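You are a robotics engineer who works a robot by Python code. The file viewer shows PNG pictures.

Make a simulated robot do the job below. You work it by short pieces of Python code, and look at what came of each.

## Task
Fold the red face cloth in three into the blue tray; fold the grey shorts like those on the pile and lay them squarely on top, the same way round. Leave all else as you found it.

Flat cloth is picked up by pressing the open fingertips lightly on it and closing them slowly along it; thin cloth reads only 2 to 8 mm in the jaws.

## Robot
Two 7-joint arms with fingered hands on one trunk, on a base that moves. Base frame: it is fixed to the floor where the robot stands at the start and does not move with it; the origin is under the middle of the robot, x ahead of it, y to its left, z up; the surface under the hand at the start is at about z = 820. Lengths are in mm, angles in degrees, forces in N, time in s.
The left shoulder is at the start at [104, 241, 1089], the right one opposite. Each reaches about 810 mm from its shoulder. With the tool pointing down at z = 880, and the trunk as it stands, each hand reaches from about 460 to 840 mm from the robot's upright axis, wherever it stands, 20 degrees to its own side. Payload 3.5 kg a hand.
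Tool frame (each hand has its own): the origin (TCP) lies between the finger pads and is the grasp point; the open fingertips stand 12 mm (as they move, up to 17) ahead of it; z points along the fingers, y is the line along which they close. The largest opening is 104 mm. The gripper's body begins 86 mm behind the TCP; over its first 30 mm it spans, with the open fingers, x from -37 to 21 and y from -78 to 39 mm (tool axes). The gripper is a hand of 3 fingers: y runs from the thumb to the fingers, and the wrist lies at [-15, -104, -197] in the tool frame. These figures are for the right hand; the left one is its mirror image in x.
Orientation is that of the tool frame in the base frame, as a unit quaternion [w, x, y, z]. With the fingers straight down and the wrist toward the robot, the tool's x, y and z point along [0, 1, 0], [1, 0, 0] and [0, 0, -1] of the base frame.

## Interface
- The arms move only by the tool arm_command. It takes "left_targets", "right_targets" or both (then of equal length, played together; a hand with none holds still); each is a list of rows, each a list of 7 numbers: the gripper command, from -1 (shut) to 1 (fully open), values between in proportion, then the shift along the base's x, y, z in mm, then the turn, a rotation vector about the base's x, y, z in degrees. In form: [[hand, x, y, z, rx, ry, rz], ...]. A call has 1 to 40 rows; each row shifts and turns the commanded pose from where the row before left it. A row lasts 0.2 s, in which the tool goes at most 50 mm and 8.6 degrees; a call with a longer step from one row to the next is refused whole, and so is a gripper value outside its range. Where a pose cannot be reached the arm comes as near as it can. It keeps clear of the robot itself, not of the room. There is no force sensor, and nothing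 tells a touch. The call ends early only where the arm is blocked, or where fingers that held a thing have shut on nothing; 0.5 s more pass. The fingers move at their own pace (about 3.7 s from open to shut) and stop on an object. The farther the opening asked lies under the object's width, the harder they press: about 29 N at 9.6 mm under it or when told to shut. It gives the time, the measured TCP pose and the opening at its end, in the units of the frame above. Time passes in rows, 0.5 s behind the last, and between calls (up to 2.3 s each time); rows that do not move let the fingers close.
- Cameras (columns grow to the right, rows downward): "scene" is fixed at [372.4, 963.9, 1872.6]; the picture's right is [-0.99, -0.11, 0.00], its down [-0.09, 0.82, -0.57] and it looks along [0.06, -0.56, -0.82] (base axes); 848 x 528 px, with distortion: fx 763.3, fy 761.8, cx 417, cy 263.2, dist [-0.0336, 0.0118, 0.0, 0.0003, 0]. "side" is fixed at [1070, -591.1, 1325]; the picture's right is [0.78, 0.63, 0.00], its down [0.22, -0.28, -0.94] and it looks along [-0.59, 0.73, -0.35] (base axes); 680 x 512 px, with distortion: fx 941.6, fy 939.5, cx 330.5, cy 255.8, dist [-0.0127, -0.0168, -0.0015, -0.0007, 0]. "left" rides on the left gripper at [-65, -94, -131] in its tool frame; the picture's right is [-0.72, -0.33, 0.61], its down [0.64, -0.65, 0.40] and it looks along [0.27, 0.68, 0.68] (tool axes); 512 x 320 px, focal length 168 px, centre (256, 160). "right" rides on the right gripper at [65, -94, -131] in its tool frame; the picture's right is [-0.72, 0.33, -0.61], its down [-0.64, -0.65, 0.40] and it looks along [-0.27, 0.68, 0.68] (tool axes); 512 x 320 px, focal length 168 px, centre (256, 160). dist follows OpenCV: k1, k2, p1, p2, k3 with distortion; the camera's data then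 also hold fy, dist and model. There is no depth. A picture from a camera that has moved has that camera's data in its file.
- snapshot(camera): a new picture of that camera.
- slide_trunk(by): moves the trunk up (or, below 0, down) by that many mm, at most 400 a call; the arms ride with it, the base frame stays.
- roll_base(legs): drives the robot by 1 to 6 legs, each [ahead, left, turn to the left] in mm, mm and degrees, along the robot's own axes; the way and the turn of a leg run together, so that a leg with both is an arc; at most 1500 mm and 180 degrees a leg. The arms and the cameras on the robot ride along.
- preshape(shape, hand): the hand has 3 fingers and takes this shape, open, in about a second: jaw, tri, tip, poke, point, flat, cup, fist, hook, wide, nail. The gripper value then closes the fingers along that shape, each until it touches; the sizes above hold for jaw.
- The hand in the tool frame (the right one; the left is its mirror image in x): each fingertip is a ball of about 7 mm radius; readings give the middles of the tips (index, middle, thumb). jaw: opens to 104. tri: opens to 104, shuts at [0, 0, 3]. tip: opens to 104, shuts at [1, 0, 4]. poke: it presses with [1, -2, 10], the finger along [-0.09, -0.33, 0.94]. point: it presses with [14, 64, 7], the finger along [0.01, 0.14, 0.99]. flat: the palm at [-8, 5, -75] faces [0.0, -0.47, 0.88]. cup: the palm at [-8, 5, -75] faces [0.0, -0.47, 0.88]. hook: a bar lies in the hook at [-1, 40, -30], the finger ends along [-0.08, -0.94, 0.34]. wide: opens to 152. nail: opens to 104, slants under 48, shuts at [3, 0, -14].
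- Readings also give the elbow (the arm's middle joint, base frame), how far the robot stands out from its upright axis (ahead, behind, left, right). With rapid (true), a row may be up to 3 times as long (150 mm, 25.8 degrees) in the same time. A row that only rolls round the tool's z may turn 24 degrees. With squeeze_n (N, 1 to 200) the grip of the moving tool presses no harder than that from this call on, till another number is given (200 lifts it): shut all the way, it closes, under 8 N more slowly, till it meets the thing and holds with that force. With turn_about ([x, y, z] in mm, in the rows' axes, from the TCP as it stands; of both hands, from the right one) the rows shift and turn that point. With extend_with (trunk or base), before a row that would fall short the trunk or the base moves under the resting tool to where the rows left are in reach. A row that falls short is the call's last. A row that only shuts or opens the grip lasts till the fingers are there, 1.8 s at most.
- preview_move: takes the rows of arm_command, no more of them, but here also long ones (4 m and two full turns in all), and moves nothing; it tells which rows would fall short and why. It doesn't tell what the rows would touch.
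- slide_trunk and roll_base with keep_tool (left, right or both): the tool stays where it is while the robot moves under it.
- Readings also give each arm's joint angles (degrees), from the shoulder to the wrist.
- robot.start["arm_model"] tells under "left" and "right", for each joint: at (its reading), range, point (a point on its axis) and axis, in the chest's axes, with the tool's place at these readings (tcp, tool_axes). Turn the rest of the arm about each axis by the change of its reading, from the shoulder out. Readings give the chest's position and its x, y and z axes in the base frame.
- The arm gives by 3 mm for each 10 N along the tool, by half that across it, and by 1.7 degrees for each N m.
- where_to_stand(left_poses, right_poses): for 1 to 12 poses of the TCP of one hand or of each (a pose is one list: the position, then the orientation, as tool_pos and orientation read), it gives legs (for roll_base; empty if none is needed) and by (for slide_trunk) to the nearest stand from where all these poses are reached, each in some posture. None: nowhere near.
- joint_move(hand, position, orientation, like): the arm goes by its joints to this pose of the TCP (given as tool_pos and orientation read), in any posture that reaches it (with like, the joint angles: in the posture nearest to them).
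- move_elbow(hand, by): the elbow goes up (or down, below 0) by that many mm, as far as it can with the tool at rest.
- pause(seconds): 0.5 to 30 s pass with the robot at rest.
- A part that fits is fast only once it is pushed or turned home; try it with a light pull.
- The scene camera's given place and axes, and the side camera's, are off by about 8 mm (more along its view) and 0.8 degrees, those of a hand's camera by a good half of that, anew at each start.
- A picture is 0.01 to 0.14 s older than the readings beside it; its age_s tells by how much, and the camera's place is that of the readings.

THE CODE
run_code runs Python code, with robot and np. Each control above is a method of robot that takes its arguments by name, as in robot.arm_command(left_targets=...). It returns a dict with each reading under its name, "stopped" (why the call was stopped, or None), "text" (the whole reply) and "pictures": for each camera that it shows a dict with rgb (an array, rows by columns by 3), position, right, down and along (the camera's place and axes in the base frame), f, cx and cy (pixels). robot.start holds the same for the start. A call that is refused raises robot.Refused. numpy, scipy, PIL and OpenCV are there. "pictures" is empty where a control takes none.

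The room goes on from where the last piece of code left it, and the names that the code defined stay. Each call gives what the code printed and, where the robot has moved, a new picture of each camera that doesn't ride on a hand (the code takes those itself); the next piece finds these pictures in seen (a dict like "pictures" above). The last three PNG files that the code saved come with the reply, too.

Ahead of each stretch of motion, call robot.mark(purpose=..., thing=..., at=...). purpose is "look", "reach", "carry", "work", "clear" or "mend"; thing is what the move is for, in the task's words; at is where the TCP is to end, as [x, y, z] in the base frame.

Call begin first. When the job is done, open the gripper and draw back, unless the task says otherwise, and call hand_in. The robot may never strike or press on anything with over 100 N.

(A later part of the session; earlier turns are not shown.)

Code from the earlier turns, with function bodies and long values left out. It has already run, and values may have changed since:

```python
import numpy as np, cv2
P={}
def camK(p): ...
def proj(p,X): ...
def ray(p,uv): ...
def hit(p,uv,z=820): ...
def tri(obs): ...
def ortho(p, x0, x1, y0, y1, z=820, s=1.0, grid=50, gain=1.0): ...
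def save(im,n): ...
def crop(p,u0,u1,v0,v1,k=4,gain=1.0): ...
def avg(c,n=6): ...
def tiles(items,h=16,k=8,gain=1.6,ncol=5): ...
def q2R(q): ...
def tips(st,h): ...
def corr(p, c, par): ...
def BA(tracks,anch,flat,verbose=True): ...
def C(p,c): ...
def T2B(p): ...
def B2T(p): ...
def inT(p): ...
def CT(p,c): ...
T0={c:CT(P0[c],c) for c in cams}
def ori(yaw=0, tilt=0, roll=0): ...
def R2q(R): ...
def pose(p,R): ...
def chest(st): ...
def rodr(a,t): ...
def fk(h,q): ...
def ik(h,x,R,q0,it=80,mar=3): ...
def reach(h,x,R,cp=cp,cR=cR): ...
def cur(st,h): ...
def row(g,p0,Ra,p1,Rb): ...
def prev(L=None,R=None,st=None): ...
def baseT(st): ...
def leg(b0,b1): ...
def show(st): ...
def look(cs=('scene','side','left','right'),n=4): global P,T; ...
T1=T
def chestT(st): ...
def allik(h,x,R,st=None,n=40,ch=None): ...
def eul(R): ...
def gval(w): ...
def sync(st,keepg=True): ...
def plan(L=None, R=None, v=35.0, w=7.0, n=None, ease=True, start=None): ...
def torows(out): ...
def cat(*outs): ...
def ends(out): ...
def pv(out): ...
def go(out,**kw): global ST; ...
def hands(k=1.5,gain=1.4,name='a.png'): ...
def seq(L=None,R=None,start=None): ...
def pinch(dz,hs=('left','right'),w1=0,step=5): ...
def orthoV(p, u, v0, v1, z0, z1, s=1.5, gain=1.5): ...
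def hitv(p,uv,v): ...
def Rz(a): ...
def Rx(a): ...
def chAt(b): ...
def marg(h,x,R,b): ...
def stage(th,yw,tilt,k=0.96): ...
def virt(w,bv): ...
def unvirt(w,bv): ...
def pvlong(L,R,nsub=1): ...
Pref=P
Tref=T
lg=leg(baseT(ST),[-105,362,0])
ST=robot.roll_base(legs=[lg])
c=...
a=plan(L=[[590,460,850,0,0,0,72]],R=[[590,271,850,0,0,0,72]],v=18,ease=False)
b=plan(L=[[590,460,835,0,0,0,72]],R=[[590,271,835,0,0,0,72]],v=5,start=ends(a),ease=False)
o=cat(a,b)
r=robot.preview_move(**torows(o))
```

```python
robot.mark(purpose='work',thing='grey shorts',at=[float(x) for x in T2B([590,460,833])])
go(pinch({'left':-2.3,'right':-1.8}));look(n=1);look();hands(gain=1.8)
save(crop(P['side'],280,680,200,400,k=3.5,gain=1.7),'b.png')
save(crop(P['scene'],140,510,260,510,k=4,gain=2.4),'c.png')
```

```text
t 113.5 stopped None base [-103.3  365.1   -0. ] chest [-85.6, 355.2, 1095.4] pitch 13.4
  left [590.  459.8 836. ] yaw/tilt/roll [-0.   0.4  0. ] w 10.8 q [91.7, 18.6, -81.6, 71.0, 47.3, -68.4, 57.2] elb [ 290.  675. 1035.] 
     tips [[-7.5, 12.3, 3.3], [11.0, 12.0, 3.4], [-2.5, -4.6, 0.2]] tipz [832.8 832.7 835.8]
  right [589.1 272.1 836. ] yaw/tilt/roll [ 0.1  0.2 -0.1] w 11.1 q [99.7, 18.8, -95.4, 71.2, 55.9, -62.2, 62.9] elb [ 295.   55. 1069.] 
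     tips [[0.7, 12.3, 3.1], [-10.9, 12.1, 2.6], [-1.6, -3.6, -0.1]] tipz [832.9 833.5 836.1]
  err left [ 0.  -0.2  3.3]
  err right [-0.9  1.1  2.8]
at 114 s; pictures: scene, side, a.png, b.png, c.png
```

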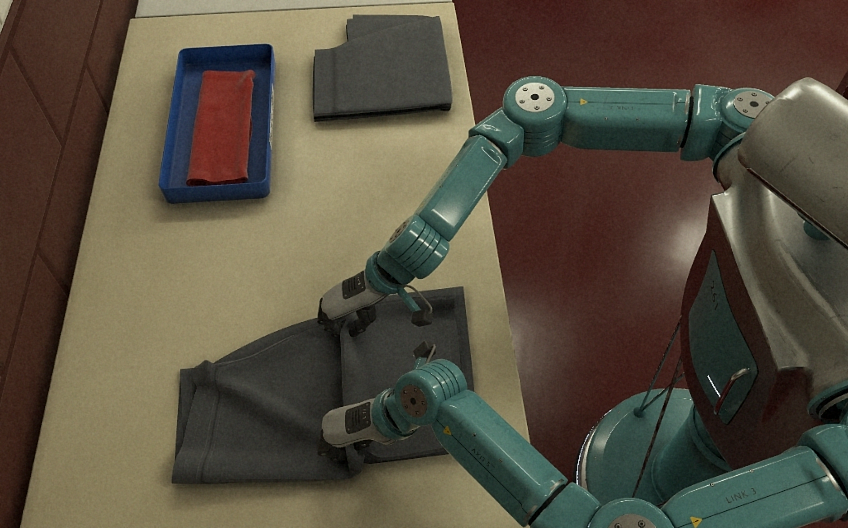

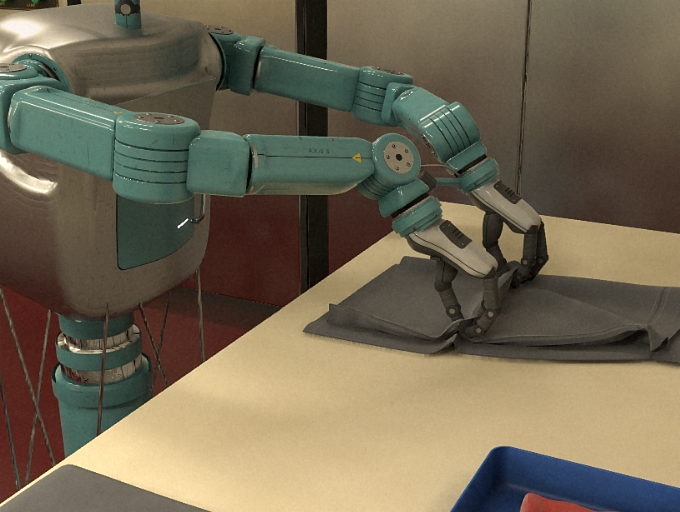

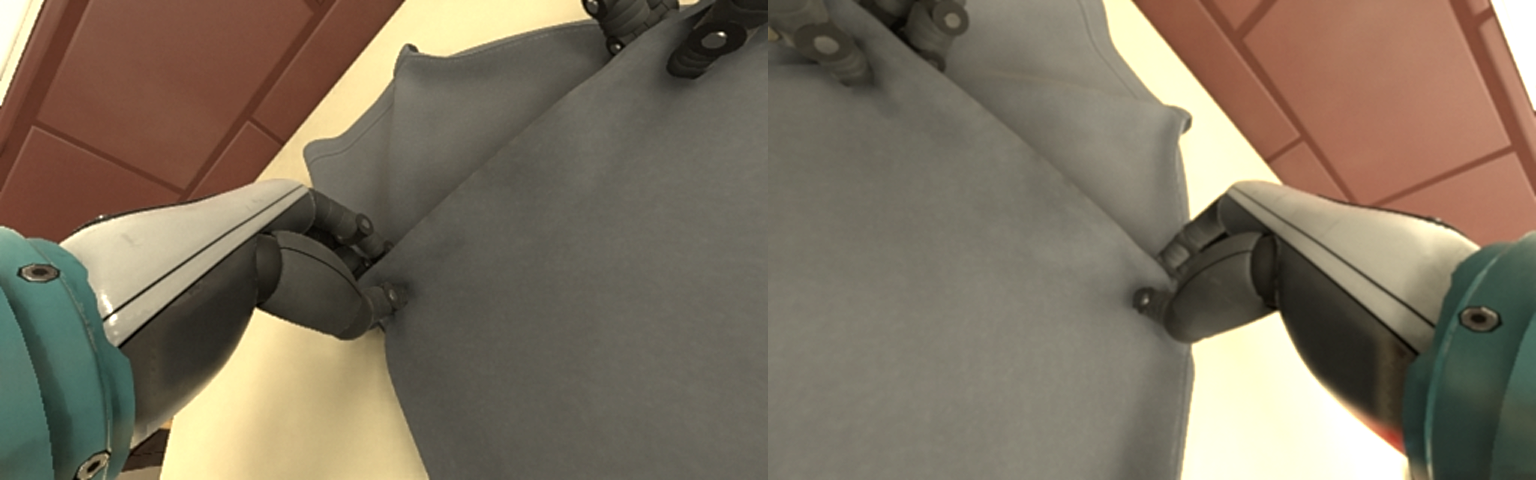

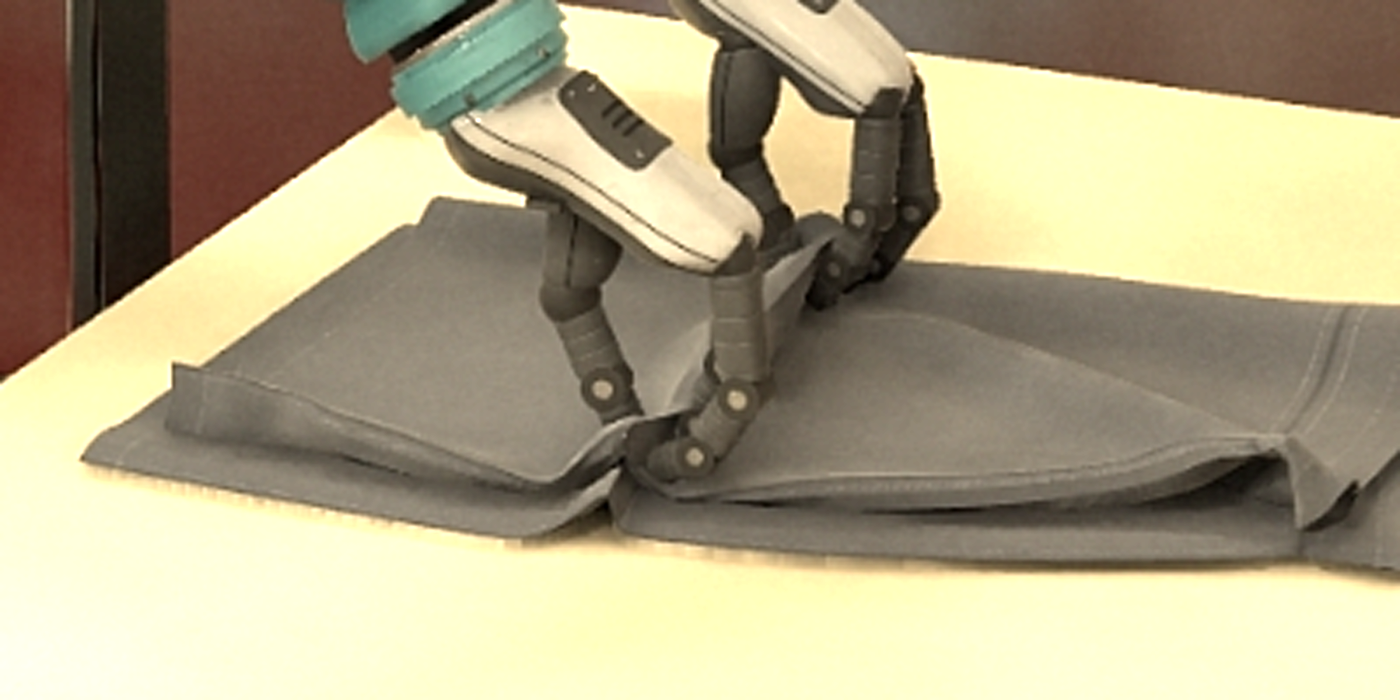

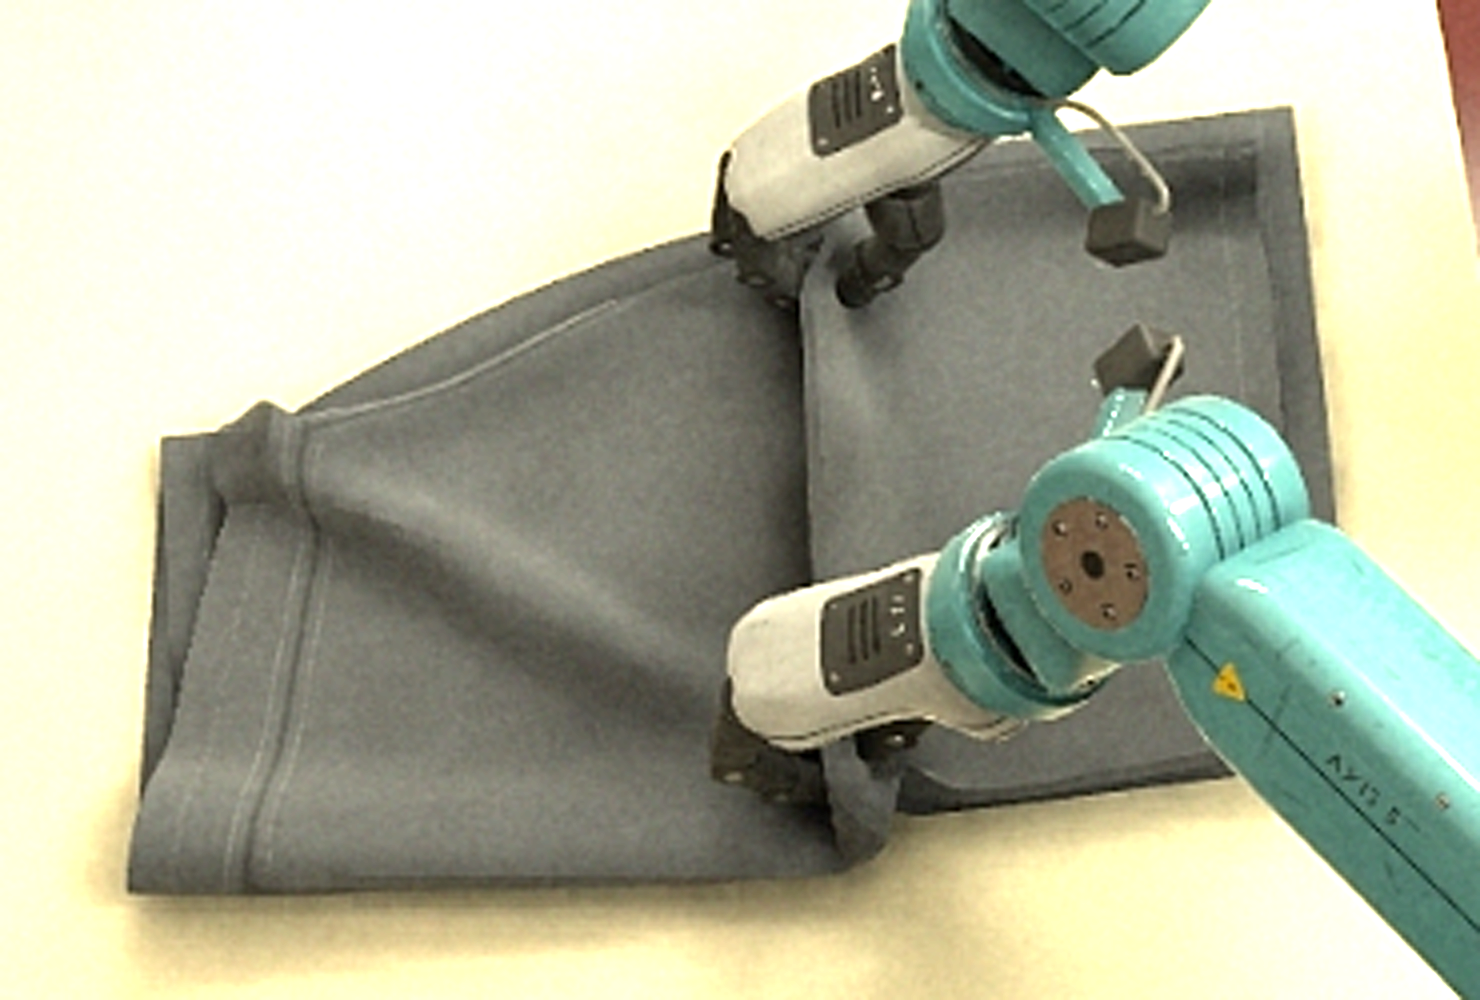

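```python
robot.mark(purpose='carry',thing='grey shorts',at=[float(x) for x in T2B([600,460,878])])
go(plan(L=[[592,460,878,0,2,0,0]],R=[[592,271,878,0,2,0,0]],v=8));look(n=1);look();hands(gain=1.8)
save(crop(P['side'],280,680,200,400,k=3.5,gain=1.7),'b.png')
save(crop(P['scene'],140,510,260,510,k=4,gain=2.4),'c.png')
```

```text
t 115.8 stopped None base [-103.3  365.1   -0. ] chest [-84.4, 355.4, 1094.6] pitch 13.5
  left [592.2 460.3 878.1] yaw/tilt/roll [0.1 1.6 0. ] w 7.5 q [96.3, 19.6, -81.4, 73.5, 49.9, -71.3, 57.4] elb [ 292.  680. 1057.] 
     tips [[-11.9, 9.8, 2.7], [12.5, 11.7, 3.5], [-4.1, -5.8, 0.7]] tipz [875.7 874.9 877.2]
  right [591.2 271.3 877.8] yaw/tilt/roll [-0.2  1.8  0. ] w 9.3 q [103.3, 20.0, -93.2, 74.1, 56.7, -65.9, 62.7] elb [ 295.   48. 1087.] 
     tips [[0.7, 12.3, 3.1], [-10.8, 11.0, 3.0], [-1.6, -3.6, -0.1]] tipz [875.1 875.1 877.8]
  err left [0.2 0.3 0.1]
  err right [-0.8  0.3 -0.2]
at 116 s; pictures: scene, side, a.png, b.png, c.png
```

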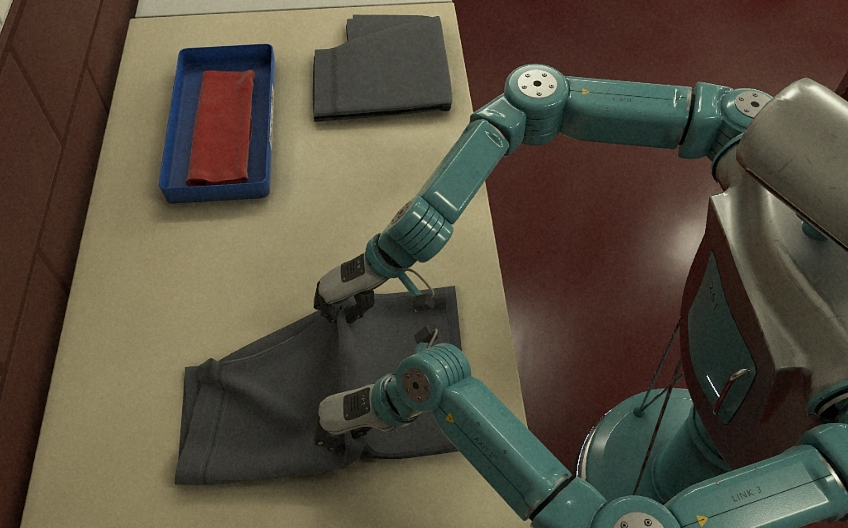

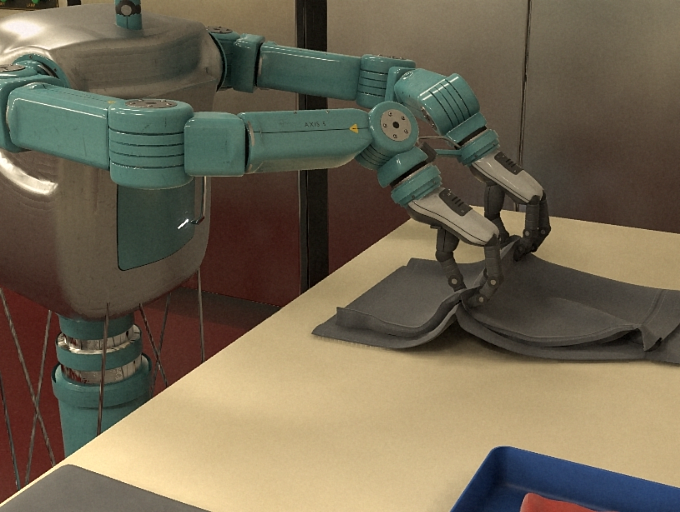

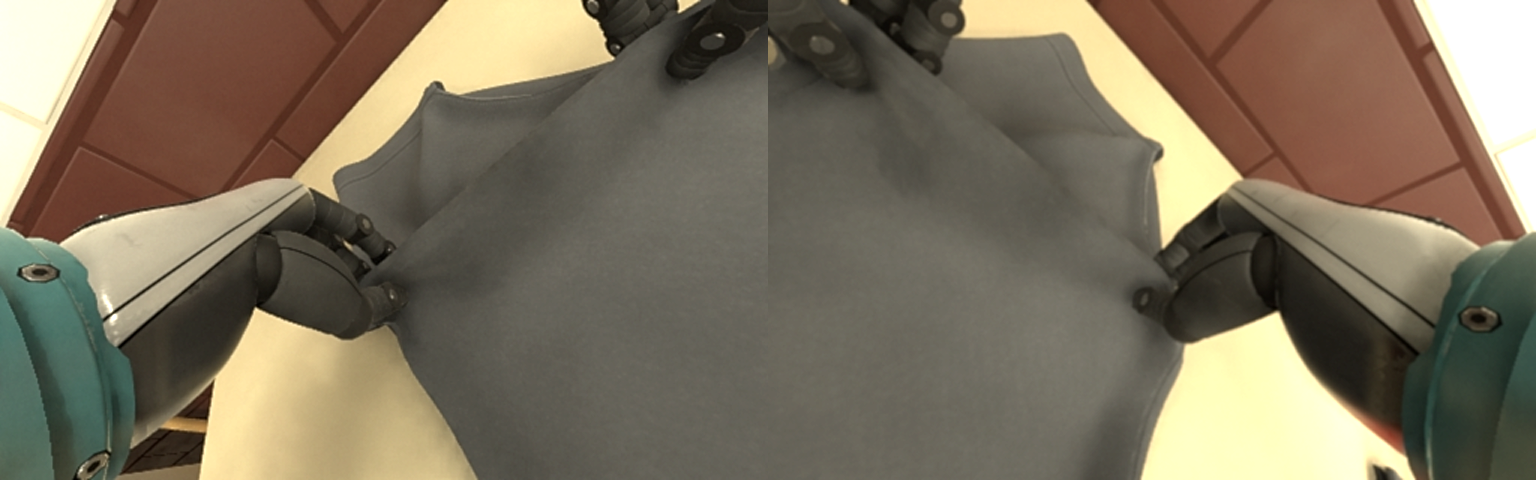

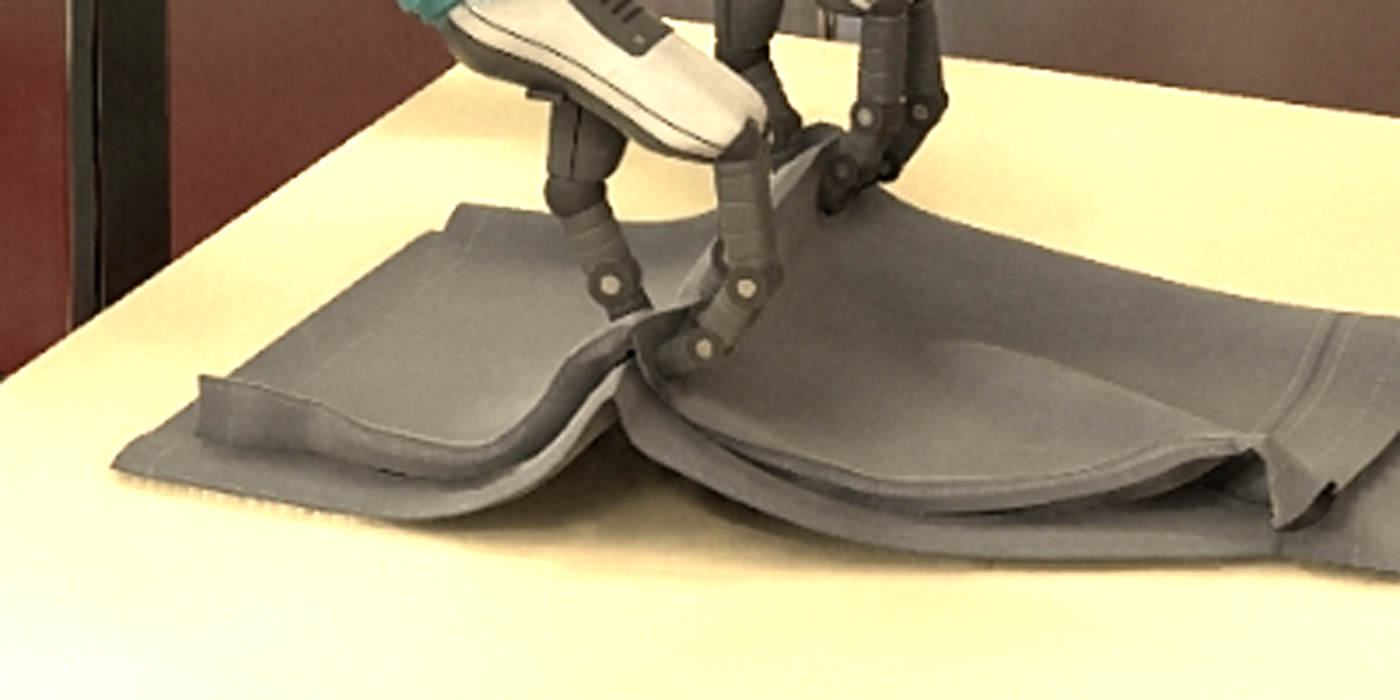

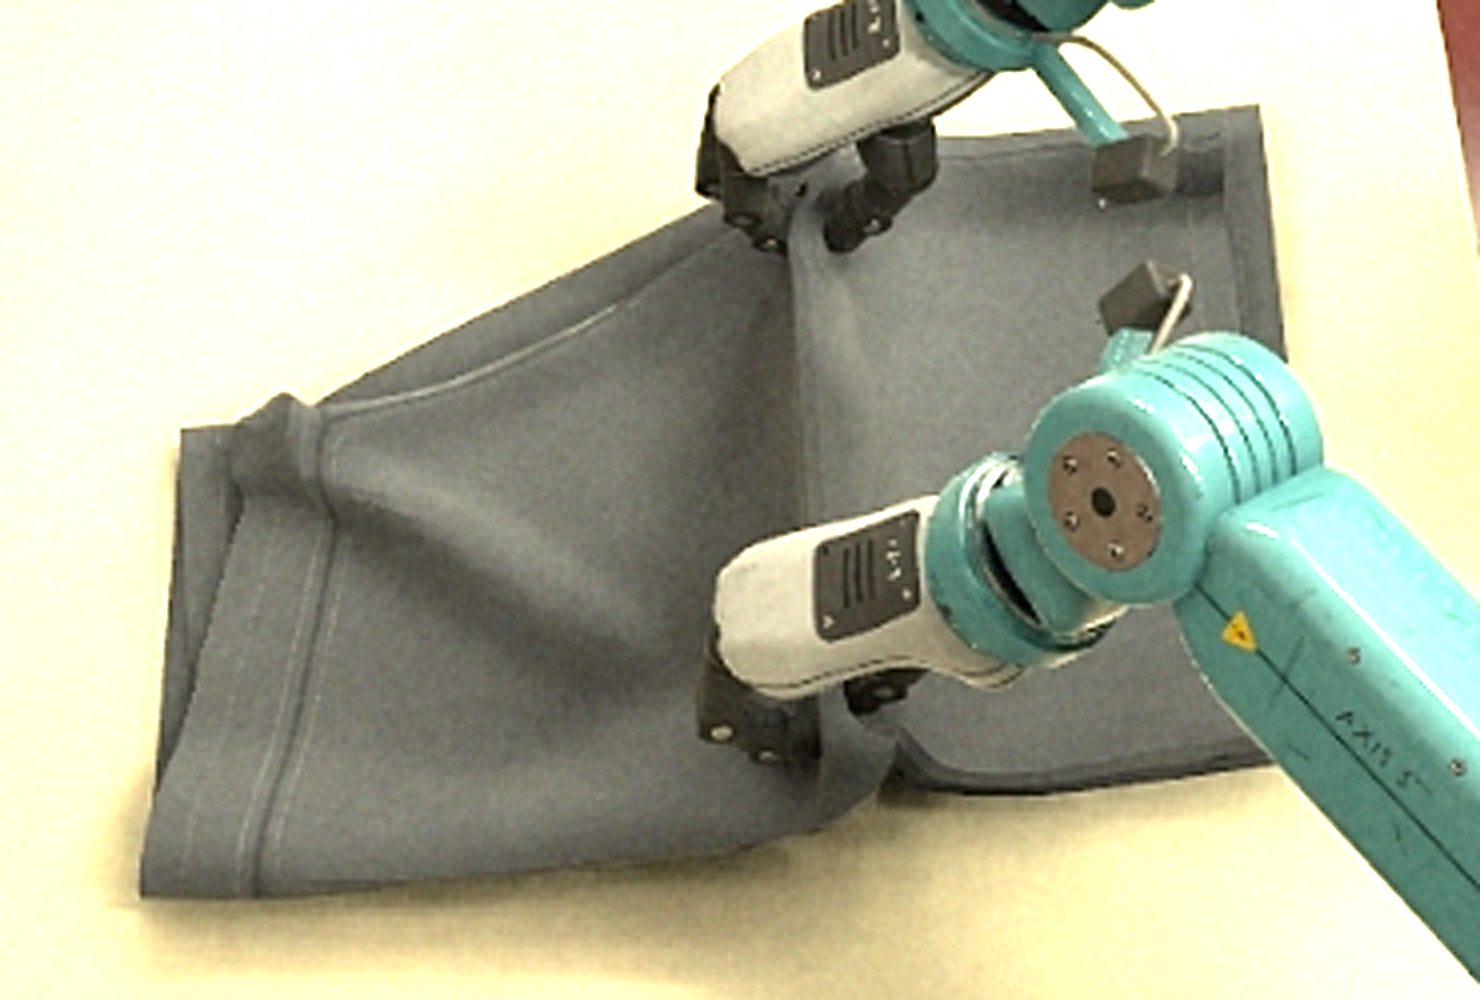

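```python
o=plan(L=[[600,460,950,0,7,0,0],[618,460,1050,0,16,0,0],[632,460,1140,0,24,0,0]],R=[[600,271,950,0,7,0,0],[618,271,1050,0,16,0,0],[632,271,1140,0,24,0,0]],v=20)
r=robot.preview_move(**torows(o));print(r['text'][:200])
if 'every row' in r['text']:
    robot.mark(purpose='carry',thing='grey shorts',at=[float(x) for x in T2B([632,460,1140])])
    go(o);look(n=1);look();hands(gain=1.8)
    save(crop(P['side'],380,680,40,380,k=3,gain=1.7),'b.png')
    save(crop(P['scene'],200,450,200,510,k=3.5,gain=2.4),'c.png')
```

```text
every row is in reach
left fingertips at the last pose, as now bent (base frame): [[551.0, 557.0, 1141.0], [547.0, 581.0, 1142.0], [534.0, 562.0, 1136.0]]
right fingertips at the last pose, as now ben
t 119.2 stopped None base [-103.4  365.1   -0. ] chest [-84.6, 355.2, 1095.5] pitch 13.5
  left [ 631.7  459.9 1140. ] yaw/tilt/roll [ 0.1 23.7  0.2] w 6.9 q [117.2, 16.9, -74.5, 69.0, 47.8, -74.3, 51.7] elb [ 286.  667. 1169.] 
     tips [[-12.8, 9.5, 3.2], [12.3, 10.8, 3.3], [-4.4, -4.6, 1.5]] tipz [1140.8 1141.4 1136.8]
  right [ 631.7  271.6 1139.6] yaw/tilt/roll [ 0.1 24.1  0.1] w 9.3 q [123.8, 18.4, -86.6, 69.7, 55.7, -68.5, 56.8] elb [ 277.   57. 1195.] 
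     tips [[1.5, 12.7, 3.2], [-10.8, 11.0, 3.0], [-1.6, -3.6, -0.1]] tipz [1141.9 1141.3 1138.2]
  err left [-0.3 -0.1  0. ]
  err right [-0.3  0.6 -0.4]
at 122 s; pictures: scene, side, a.png, b.png, c.png
```

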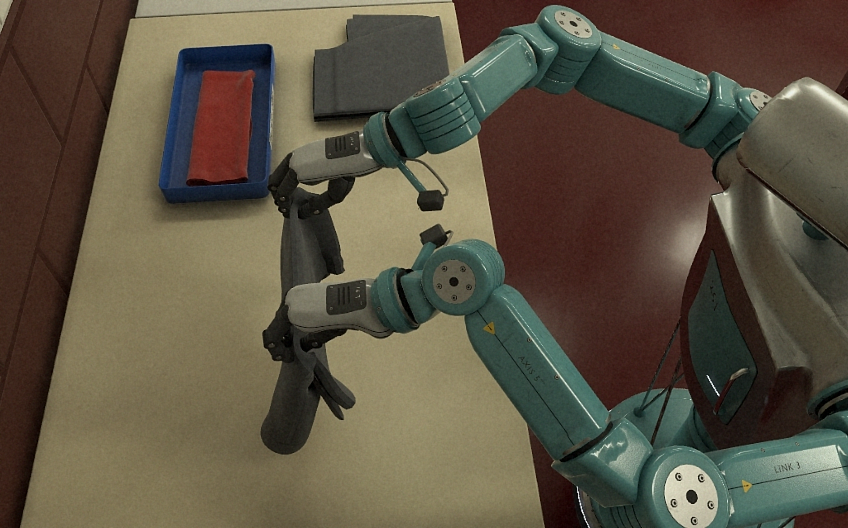

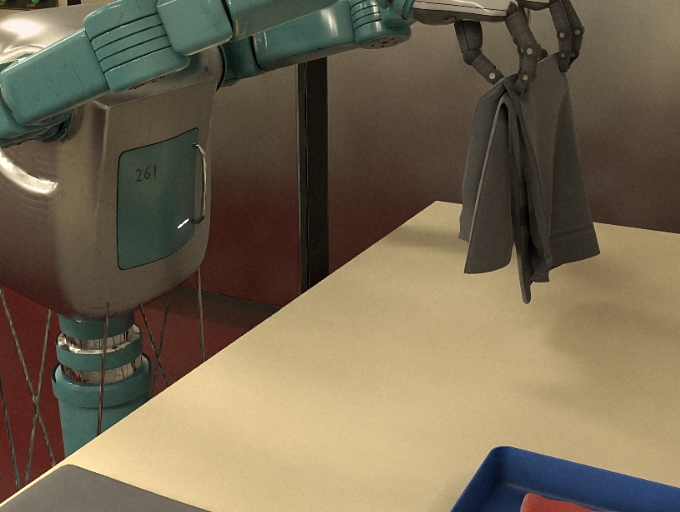

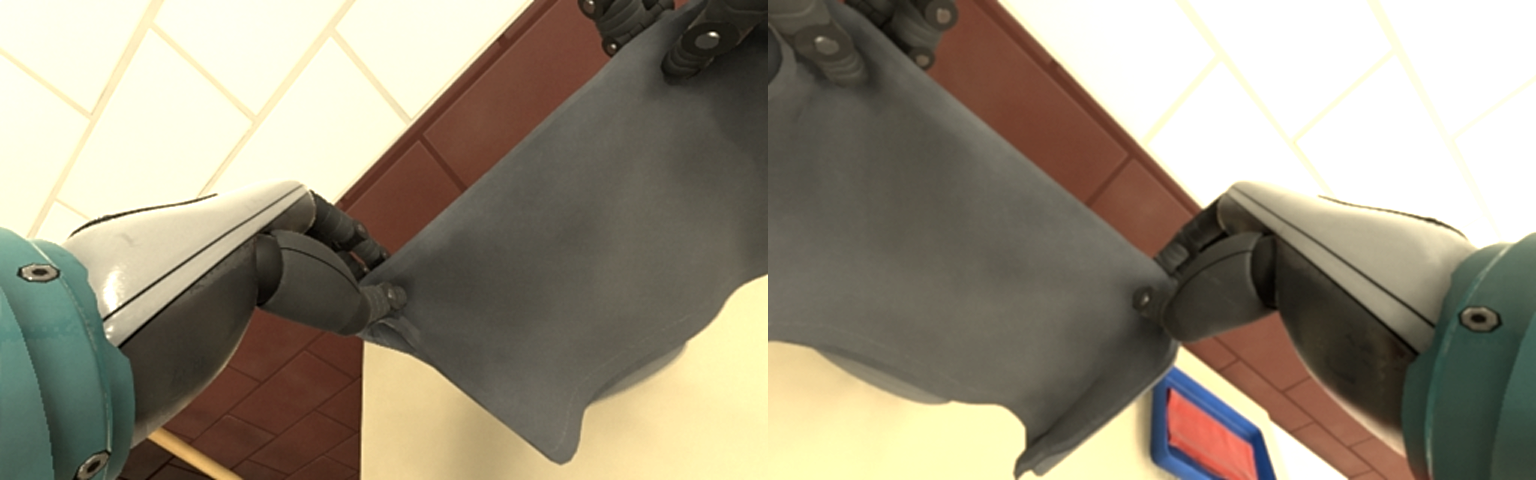

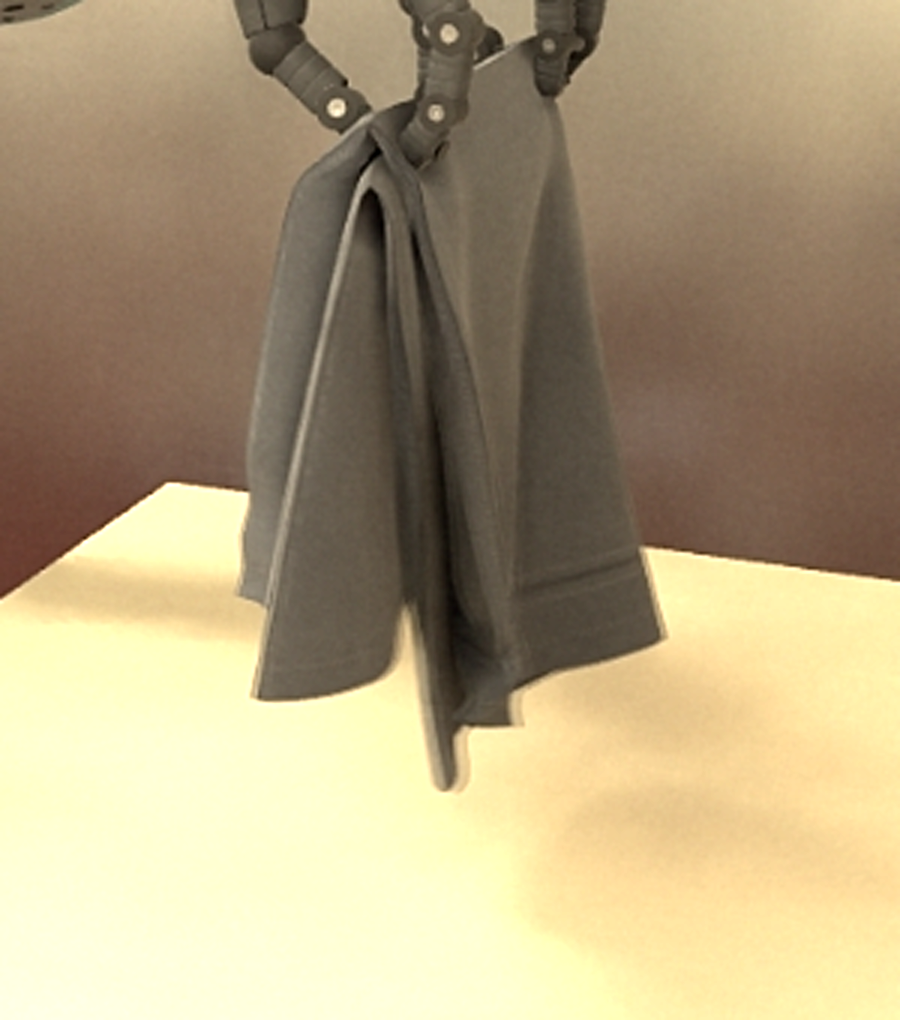

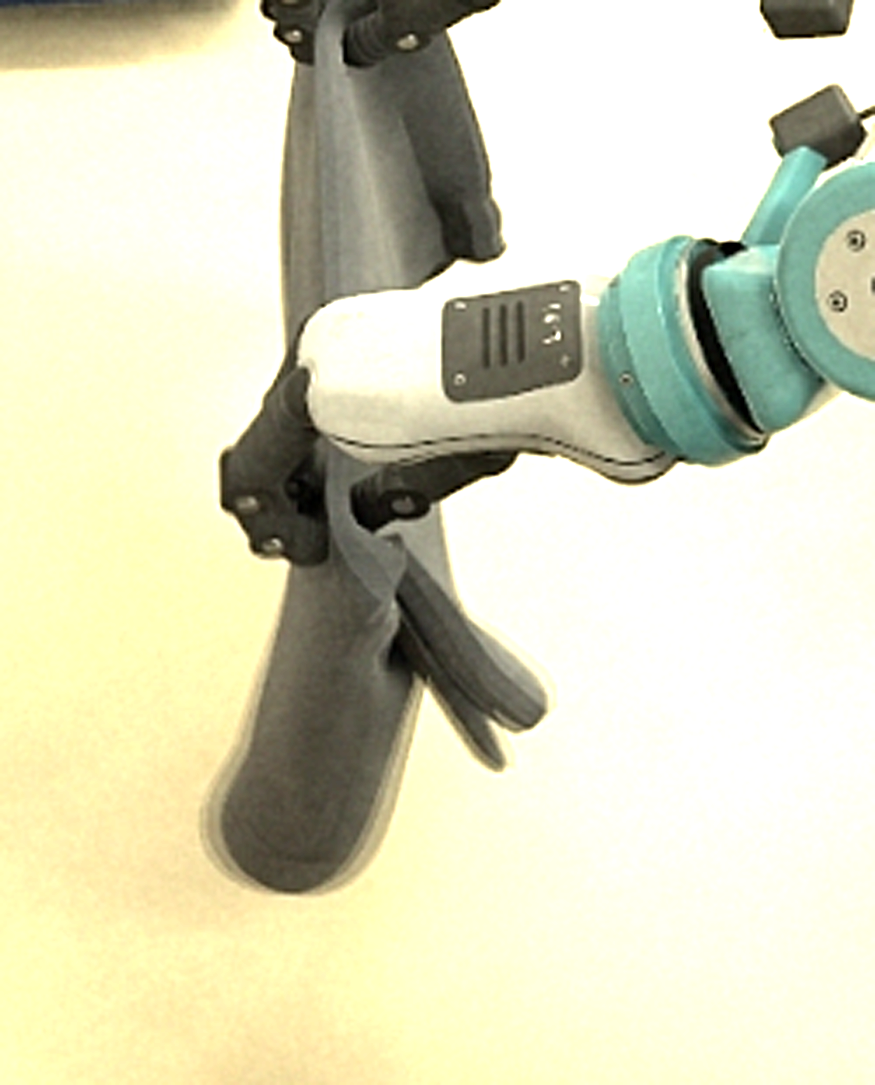

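```python
look(n=3)
print('waist fold corner',tri([(T['scene'],(270,445)),(T['side'],(599,253))]))
print('inner hem top',tri([(T['scene'],(353,407)),(T['left'],(563/1.5,462/1.5))]))
print('outer hem top',tri([(T['side'],(460,238)),(T['right'],((1020-768)/1.5,476/1.5))]))
for n,uv,u in (('lowest waist',(527,303),625),('outer hem bottom',(464,273),580),('top waist corner',(550,281),650)):
    Cc,D=ray(T['side'],[uv]);print(n,[np.round(Cc+D[0]*(v-Cc[1])/D[0,1]) for v in (180,220,260,300,340)])
# pile corners
print('pile waist right',tri([(T0['scene'],(315,50)),(T0['right'],(308,235))]),tri([(T1['scene'],(315,50)),(T1['right'],(0,0))])[1])
save(np.hstack([ortho(Tref['scene'],350,680,-540,-170,z=z,s=2,grid=20,gain=2.2) for z in (850,)]+[ortho(T1['right'],350,680,-540,-170,z=850,s=2,grid=20,gain=1.8)]),'a.png')
save(np.hstack([crop(Pref['scene'],300,465,5,135,k=5,gain=3.2),crop(Pref['side'],0,190,382,512,k=5,gain=1.5)[:,:700]]),'b.png')
```

```text
waist fold corner (array([704.44053705, 470.91689944, 889.98377248]), [4.7, 4.7])
inner hem top (array([583.26484606, 454.69845328, 961.01131784]), [0.6, 0.6])
outer hem top (array([589.56447424, 238.87499932, 963.88537261]), [1.1, 1.1])
lowest waist [array([692., 180., 922.]), array([682., 220., 905.]), array([671., 260., 888.]), array([661., 300., 871.]), array([650., 340., 854.])]
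outer hem bottom [array([618., 180., 945.]), array([604., 220., 929.]), array([591., 260., 913.]), array([577., 300., 897.]), array([563., 340., 880.])]
top waist corner [array([716., 180., 953.]), array([706., 220., 937.]), array([696., 260., 921.]), array([687., 300., 905.]), array([677., 340., 890.])]
pile waist right (array([ 642.29383042, -394.75509948,  847.55386182]), [0.7, 0.7]) [108.9, 108.9]
at 122 s; pictures: a.png, b.png
```

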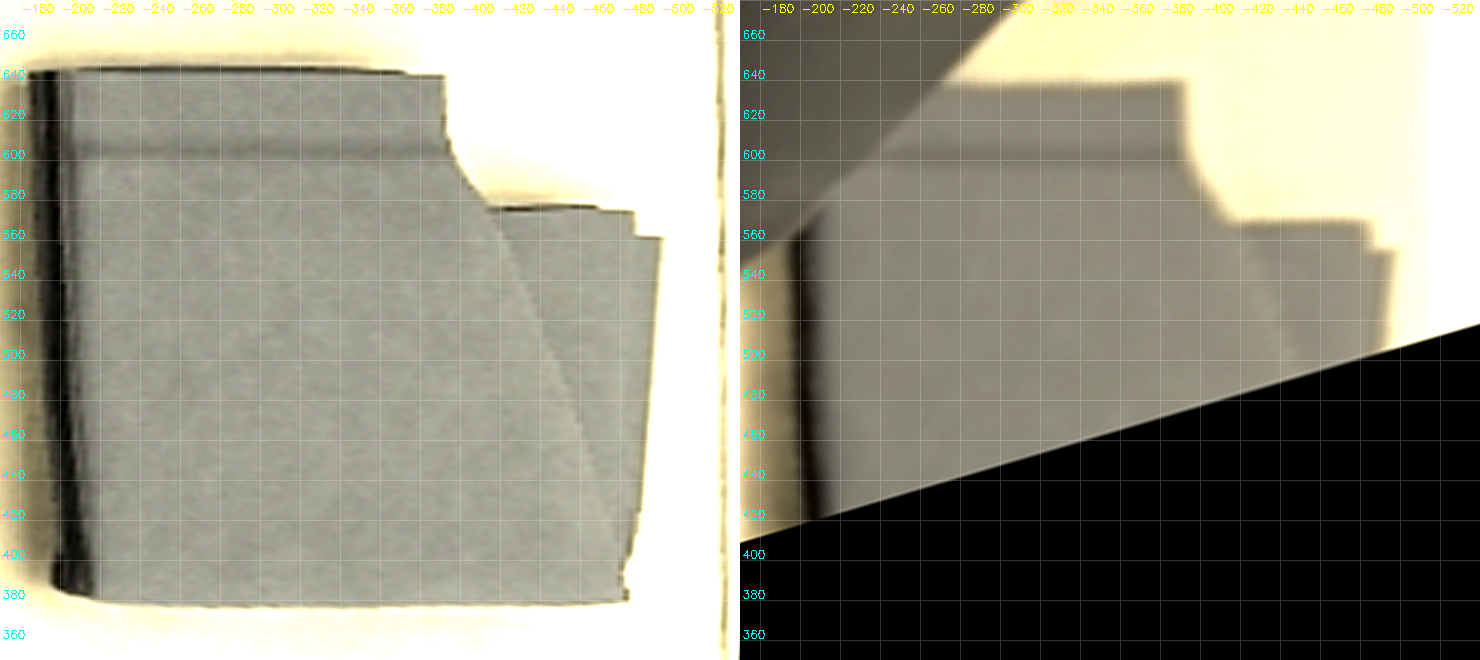

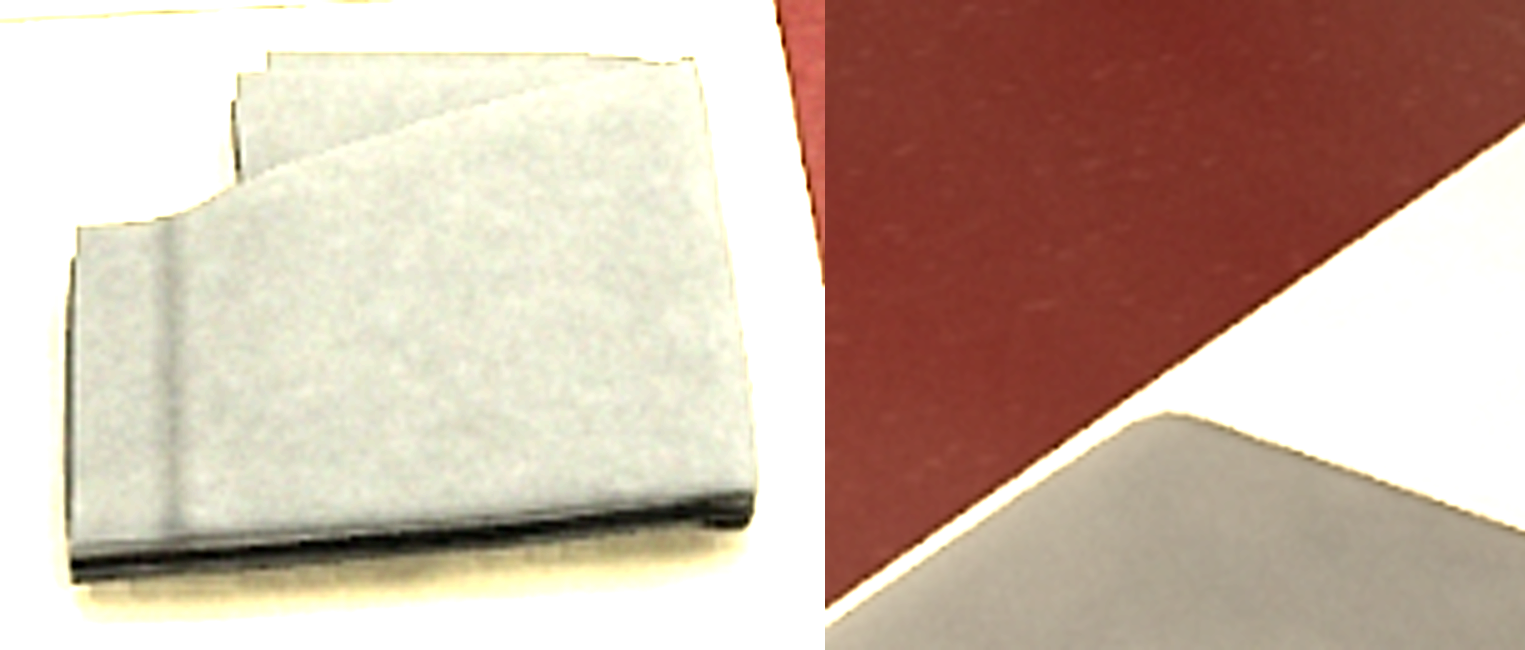

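```python
b0=baseT(ST)
robot.mark(purpose='carry',thing='grey shorts',at=[float(x) for x in T2B([632,-251,1140])])
ST=robot.roll_base(legs=[leg(b0,[b0[0]-2,b0[1]-713,0])]);show(ST);sync(ST)
look(n=1);look(n=1);hands(gain=1.8)
save(crop(P['scene'],230,480,0,160,k=5,gain=2.4),'c.png')
```

```text
t 126.2 stopped None base [-1.030e+02 -3.399e+02  2.000e-01] chest [42.1, -339.5, 1095.5] pitch 13.5
  left [ 630.9 -246.5 1139.3] yaw/tilt/roll [-0.  23.9  0.2] w 2.4 q [117.1, 17.0, -74.5, 69.0, 47.7, -74.2, 51.7] elb [ 286.  -39. 1168.] 
     tips [[-6.9, 10.4, 4.2], [11.4, 9.1, 3.8], [-1.6, -6.3, 2.3]] tipz [1139.6 1139.5 1134.6]
  right [ 630.4 -435.  1139.5] yaw/tilt/roll [ 0.1 24.1 -0.1] w 9.3 q [123.8, 18.4, -86.7, 69.7, 55.7, -68.5, 56.8] elb [ 276. -651. 1195.] 
     tips [[1.5, 12.7, 3.2], [-10.8, 11.0, 3.0], [-1.6, -3.6, -0.1]] tipz [1141.8 1141.3 1138.1]
at 127 s; pictures: scene, side, a.png, c.png
```

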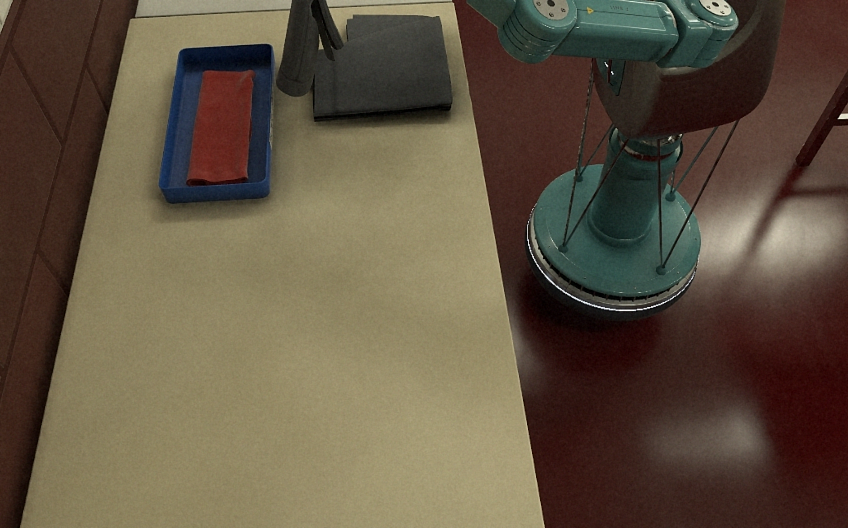

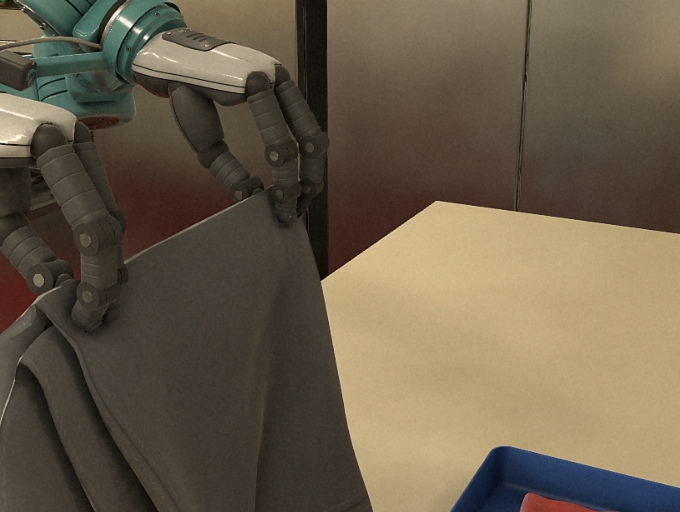

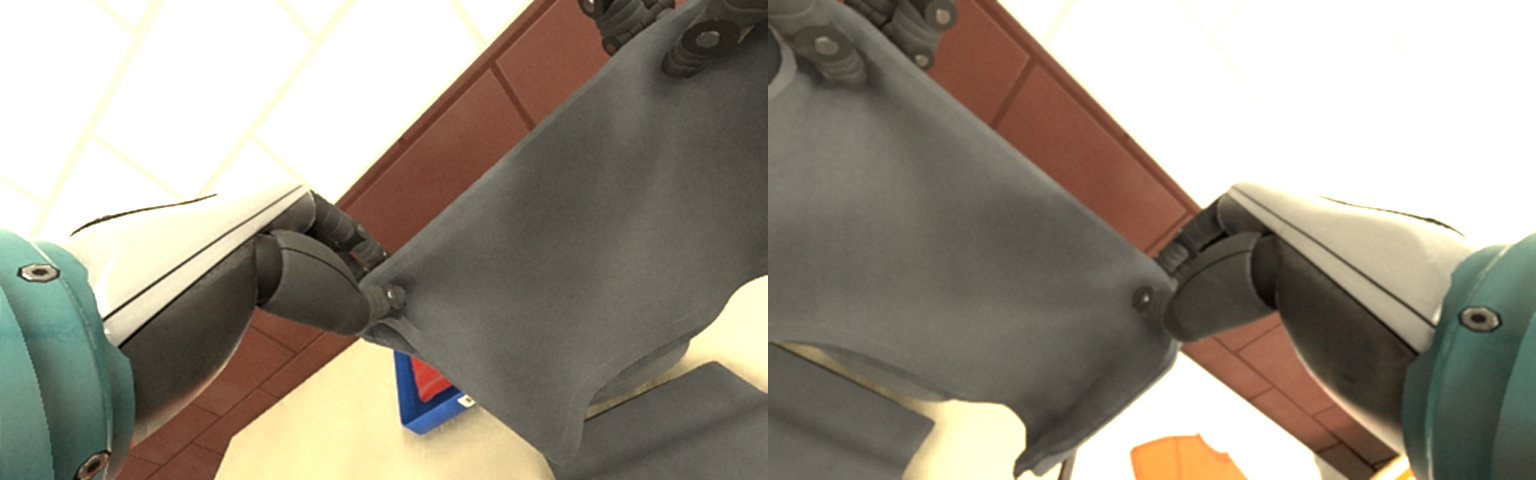

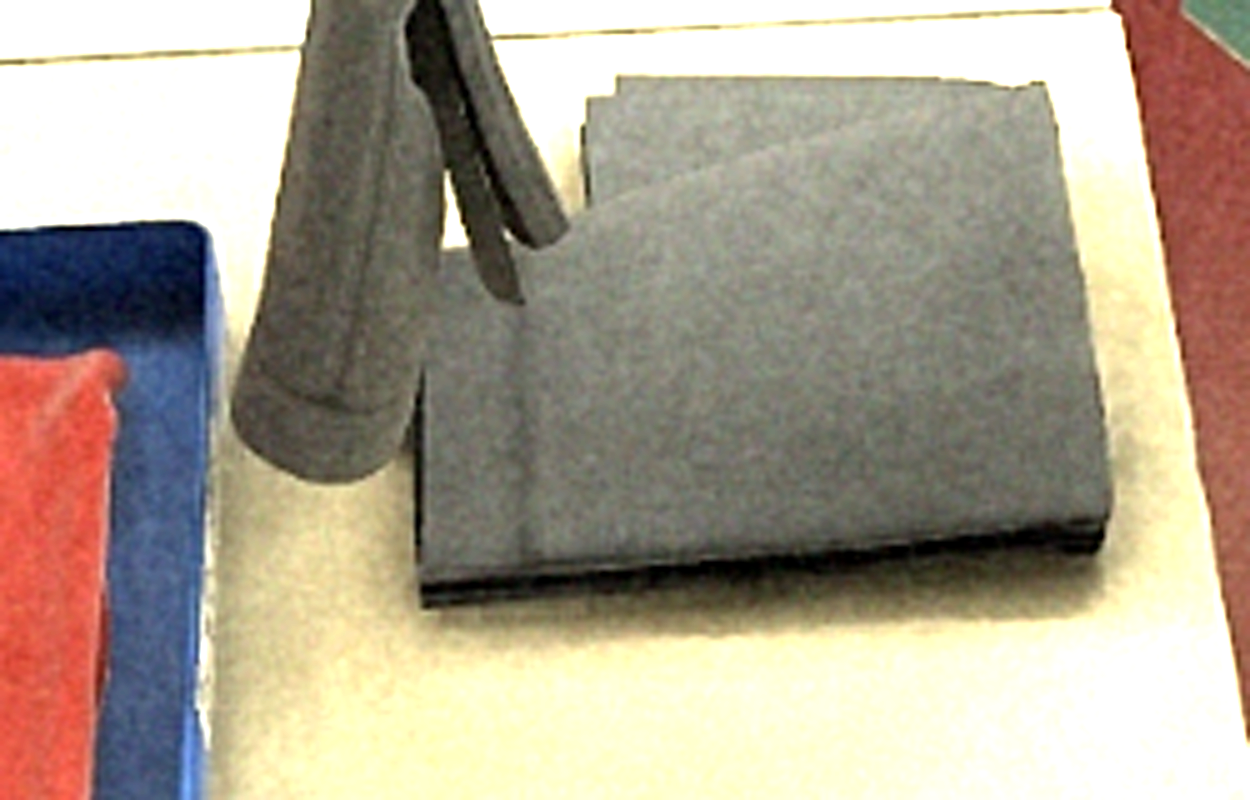

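```python
W=[(646,1130,26),(650,1108,28),(661,1096,30),(657,1081,31),(632,1055,33),(603,1031,35)]
a=plan(L=[[u,-251,z,0,t,0,0] for u,z,t in W],R=[[u,-440,z,0,t,0,0] for u,z,t in W],v=14)
W2=[(555,1014,36),(495,985,37),(440,940,39),(410,900,40),(399,878,40)]
b=plan(L=[[u,-251,z,0,t,0,0] for u,z,t in W2],R=[[u,-440,z,0,t,0,0] for u,z,t in W2],v=22,start=ends(a))
r=robot.preview_move(**torows(cat(a,b)));print(r['text'][:400])
if 'every row' in r['text']:
    robot.mark(purpose='carry',thing='grey shorts',at=[float(x) for x in T2B([399,-251,878])])
    go(a);look(n=1);look(n=3);hands(gain=1.8)
    save(crop(P['scene'],230,480,0,160,k=5,gain=2.4),'c.png')
```

```text
every row is in reach
left fingertips at the last pose, as now bent (base frame): [[449.0, -180.0, 882.0], [444.0, -161.0, 881.0], [434.0, -177.0, 873.0]]
right fingertips at the last pose, as now bent (base frame): [[483.0, -358.0, 884.0], [484.0, -370.0, 882.0], [469.0, -363.0, 875.0]]
t 129.8 stopped None base [-1.030e+02 -3.403e+02  2.000e-01] chest [42.2, -340.3, 1095.5] pitch 13.5
  left [ 602.9 -251.8 1030.7] yaw/tilt/roll [ 0.1 34.9 -0.1] w 2.7 q [102.4, 27.2, -80.9, 96.6, 22.0, -73.5, 74.8] elb [ 281.   10. 1090.] 
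     tips [[-7.4, 10.4, 3.5], [12.0, 8.7, 3.7], [-1.6, -6.3, 2.3]] tipz [1033.8 1032.6 1025.2]
  right [ 602.4 -440.3 1030.4] yaw/tilt/roll [ 0. 35.  0.] w 9.0 q [111.4, 29.0, -92.7, 97.5, 26.4, -69.7, 82.8] elb [ 274. -703. 1128.] 
     tips [[1.5, 12.7, 3.2], [-10.8, 11.0, 3.0], [0.1, -2.8, 0.0]] tipz [1035.1 1034.2 1028.8]
  err left [-0.1 -0.8 -0.3]
  err right [-0.6 -0.3 -0.6]
at 130 s; pictures: scene, side, a.png, c.png
```

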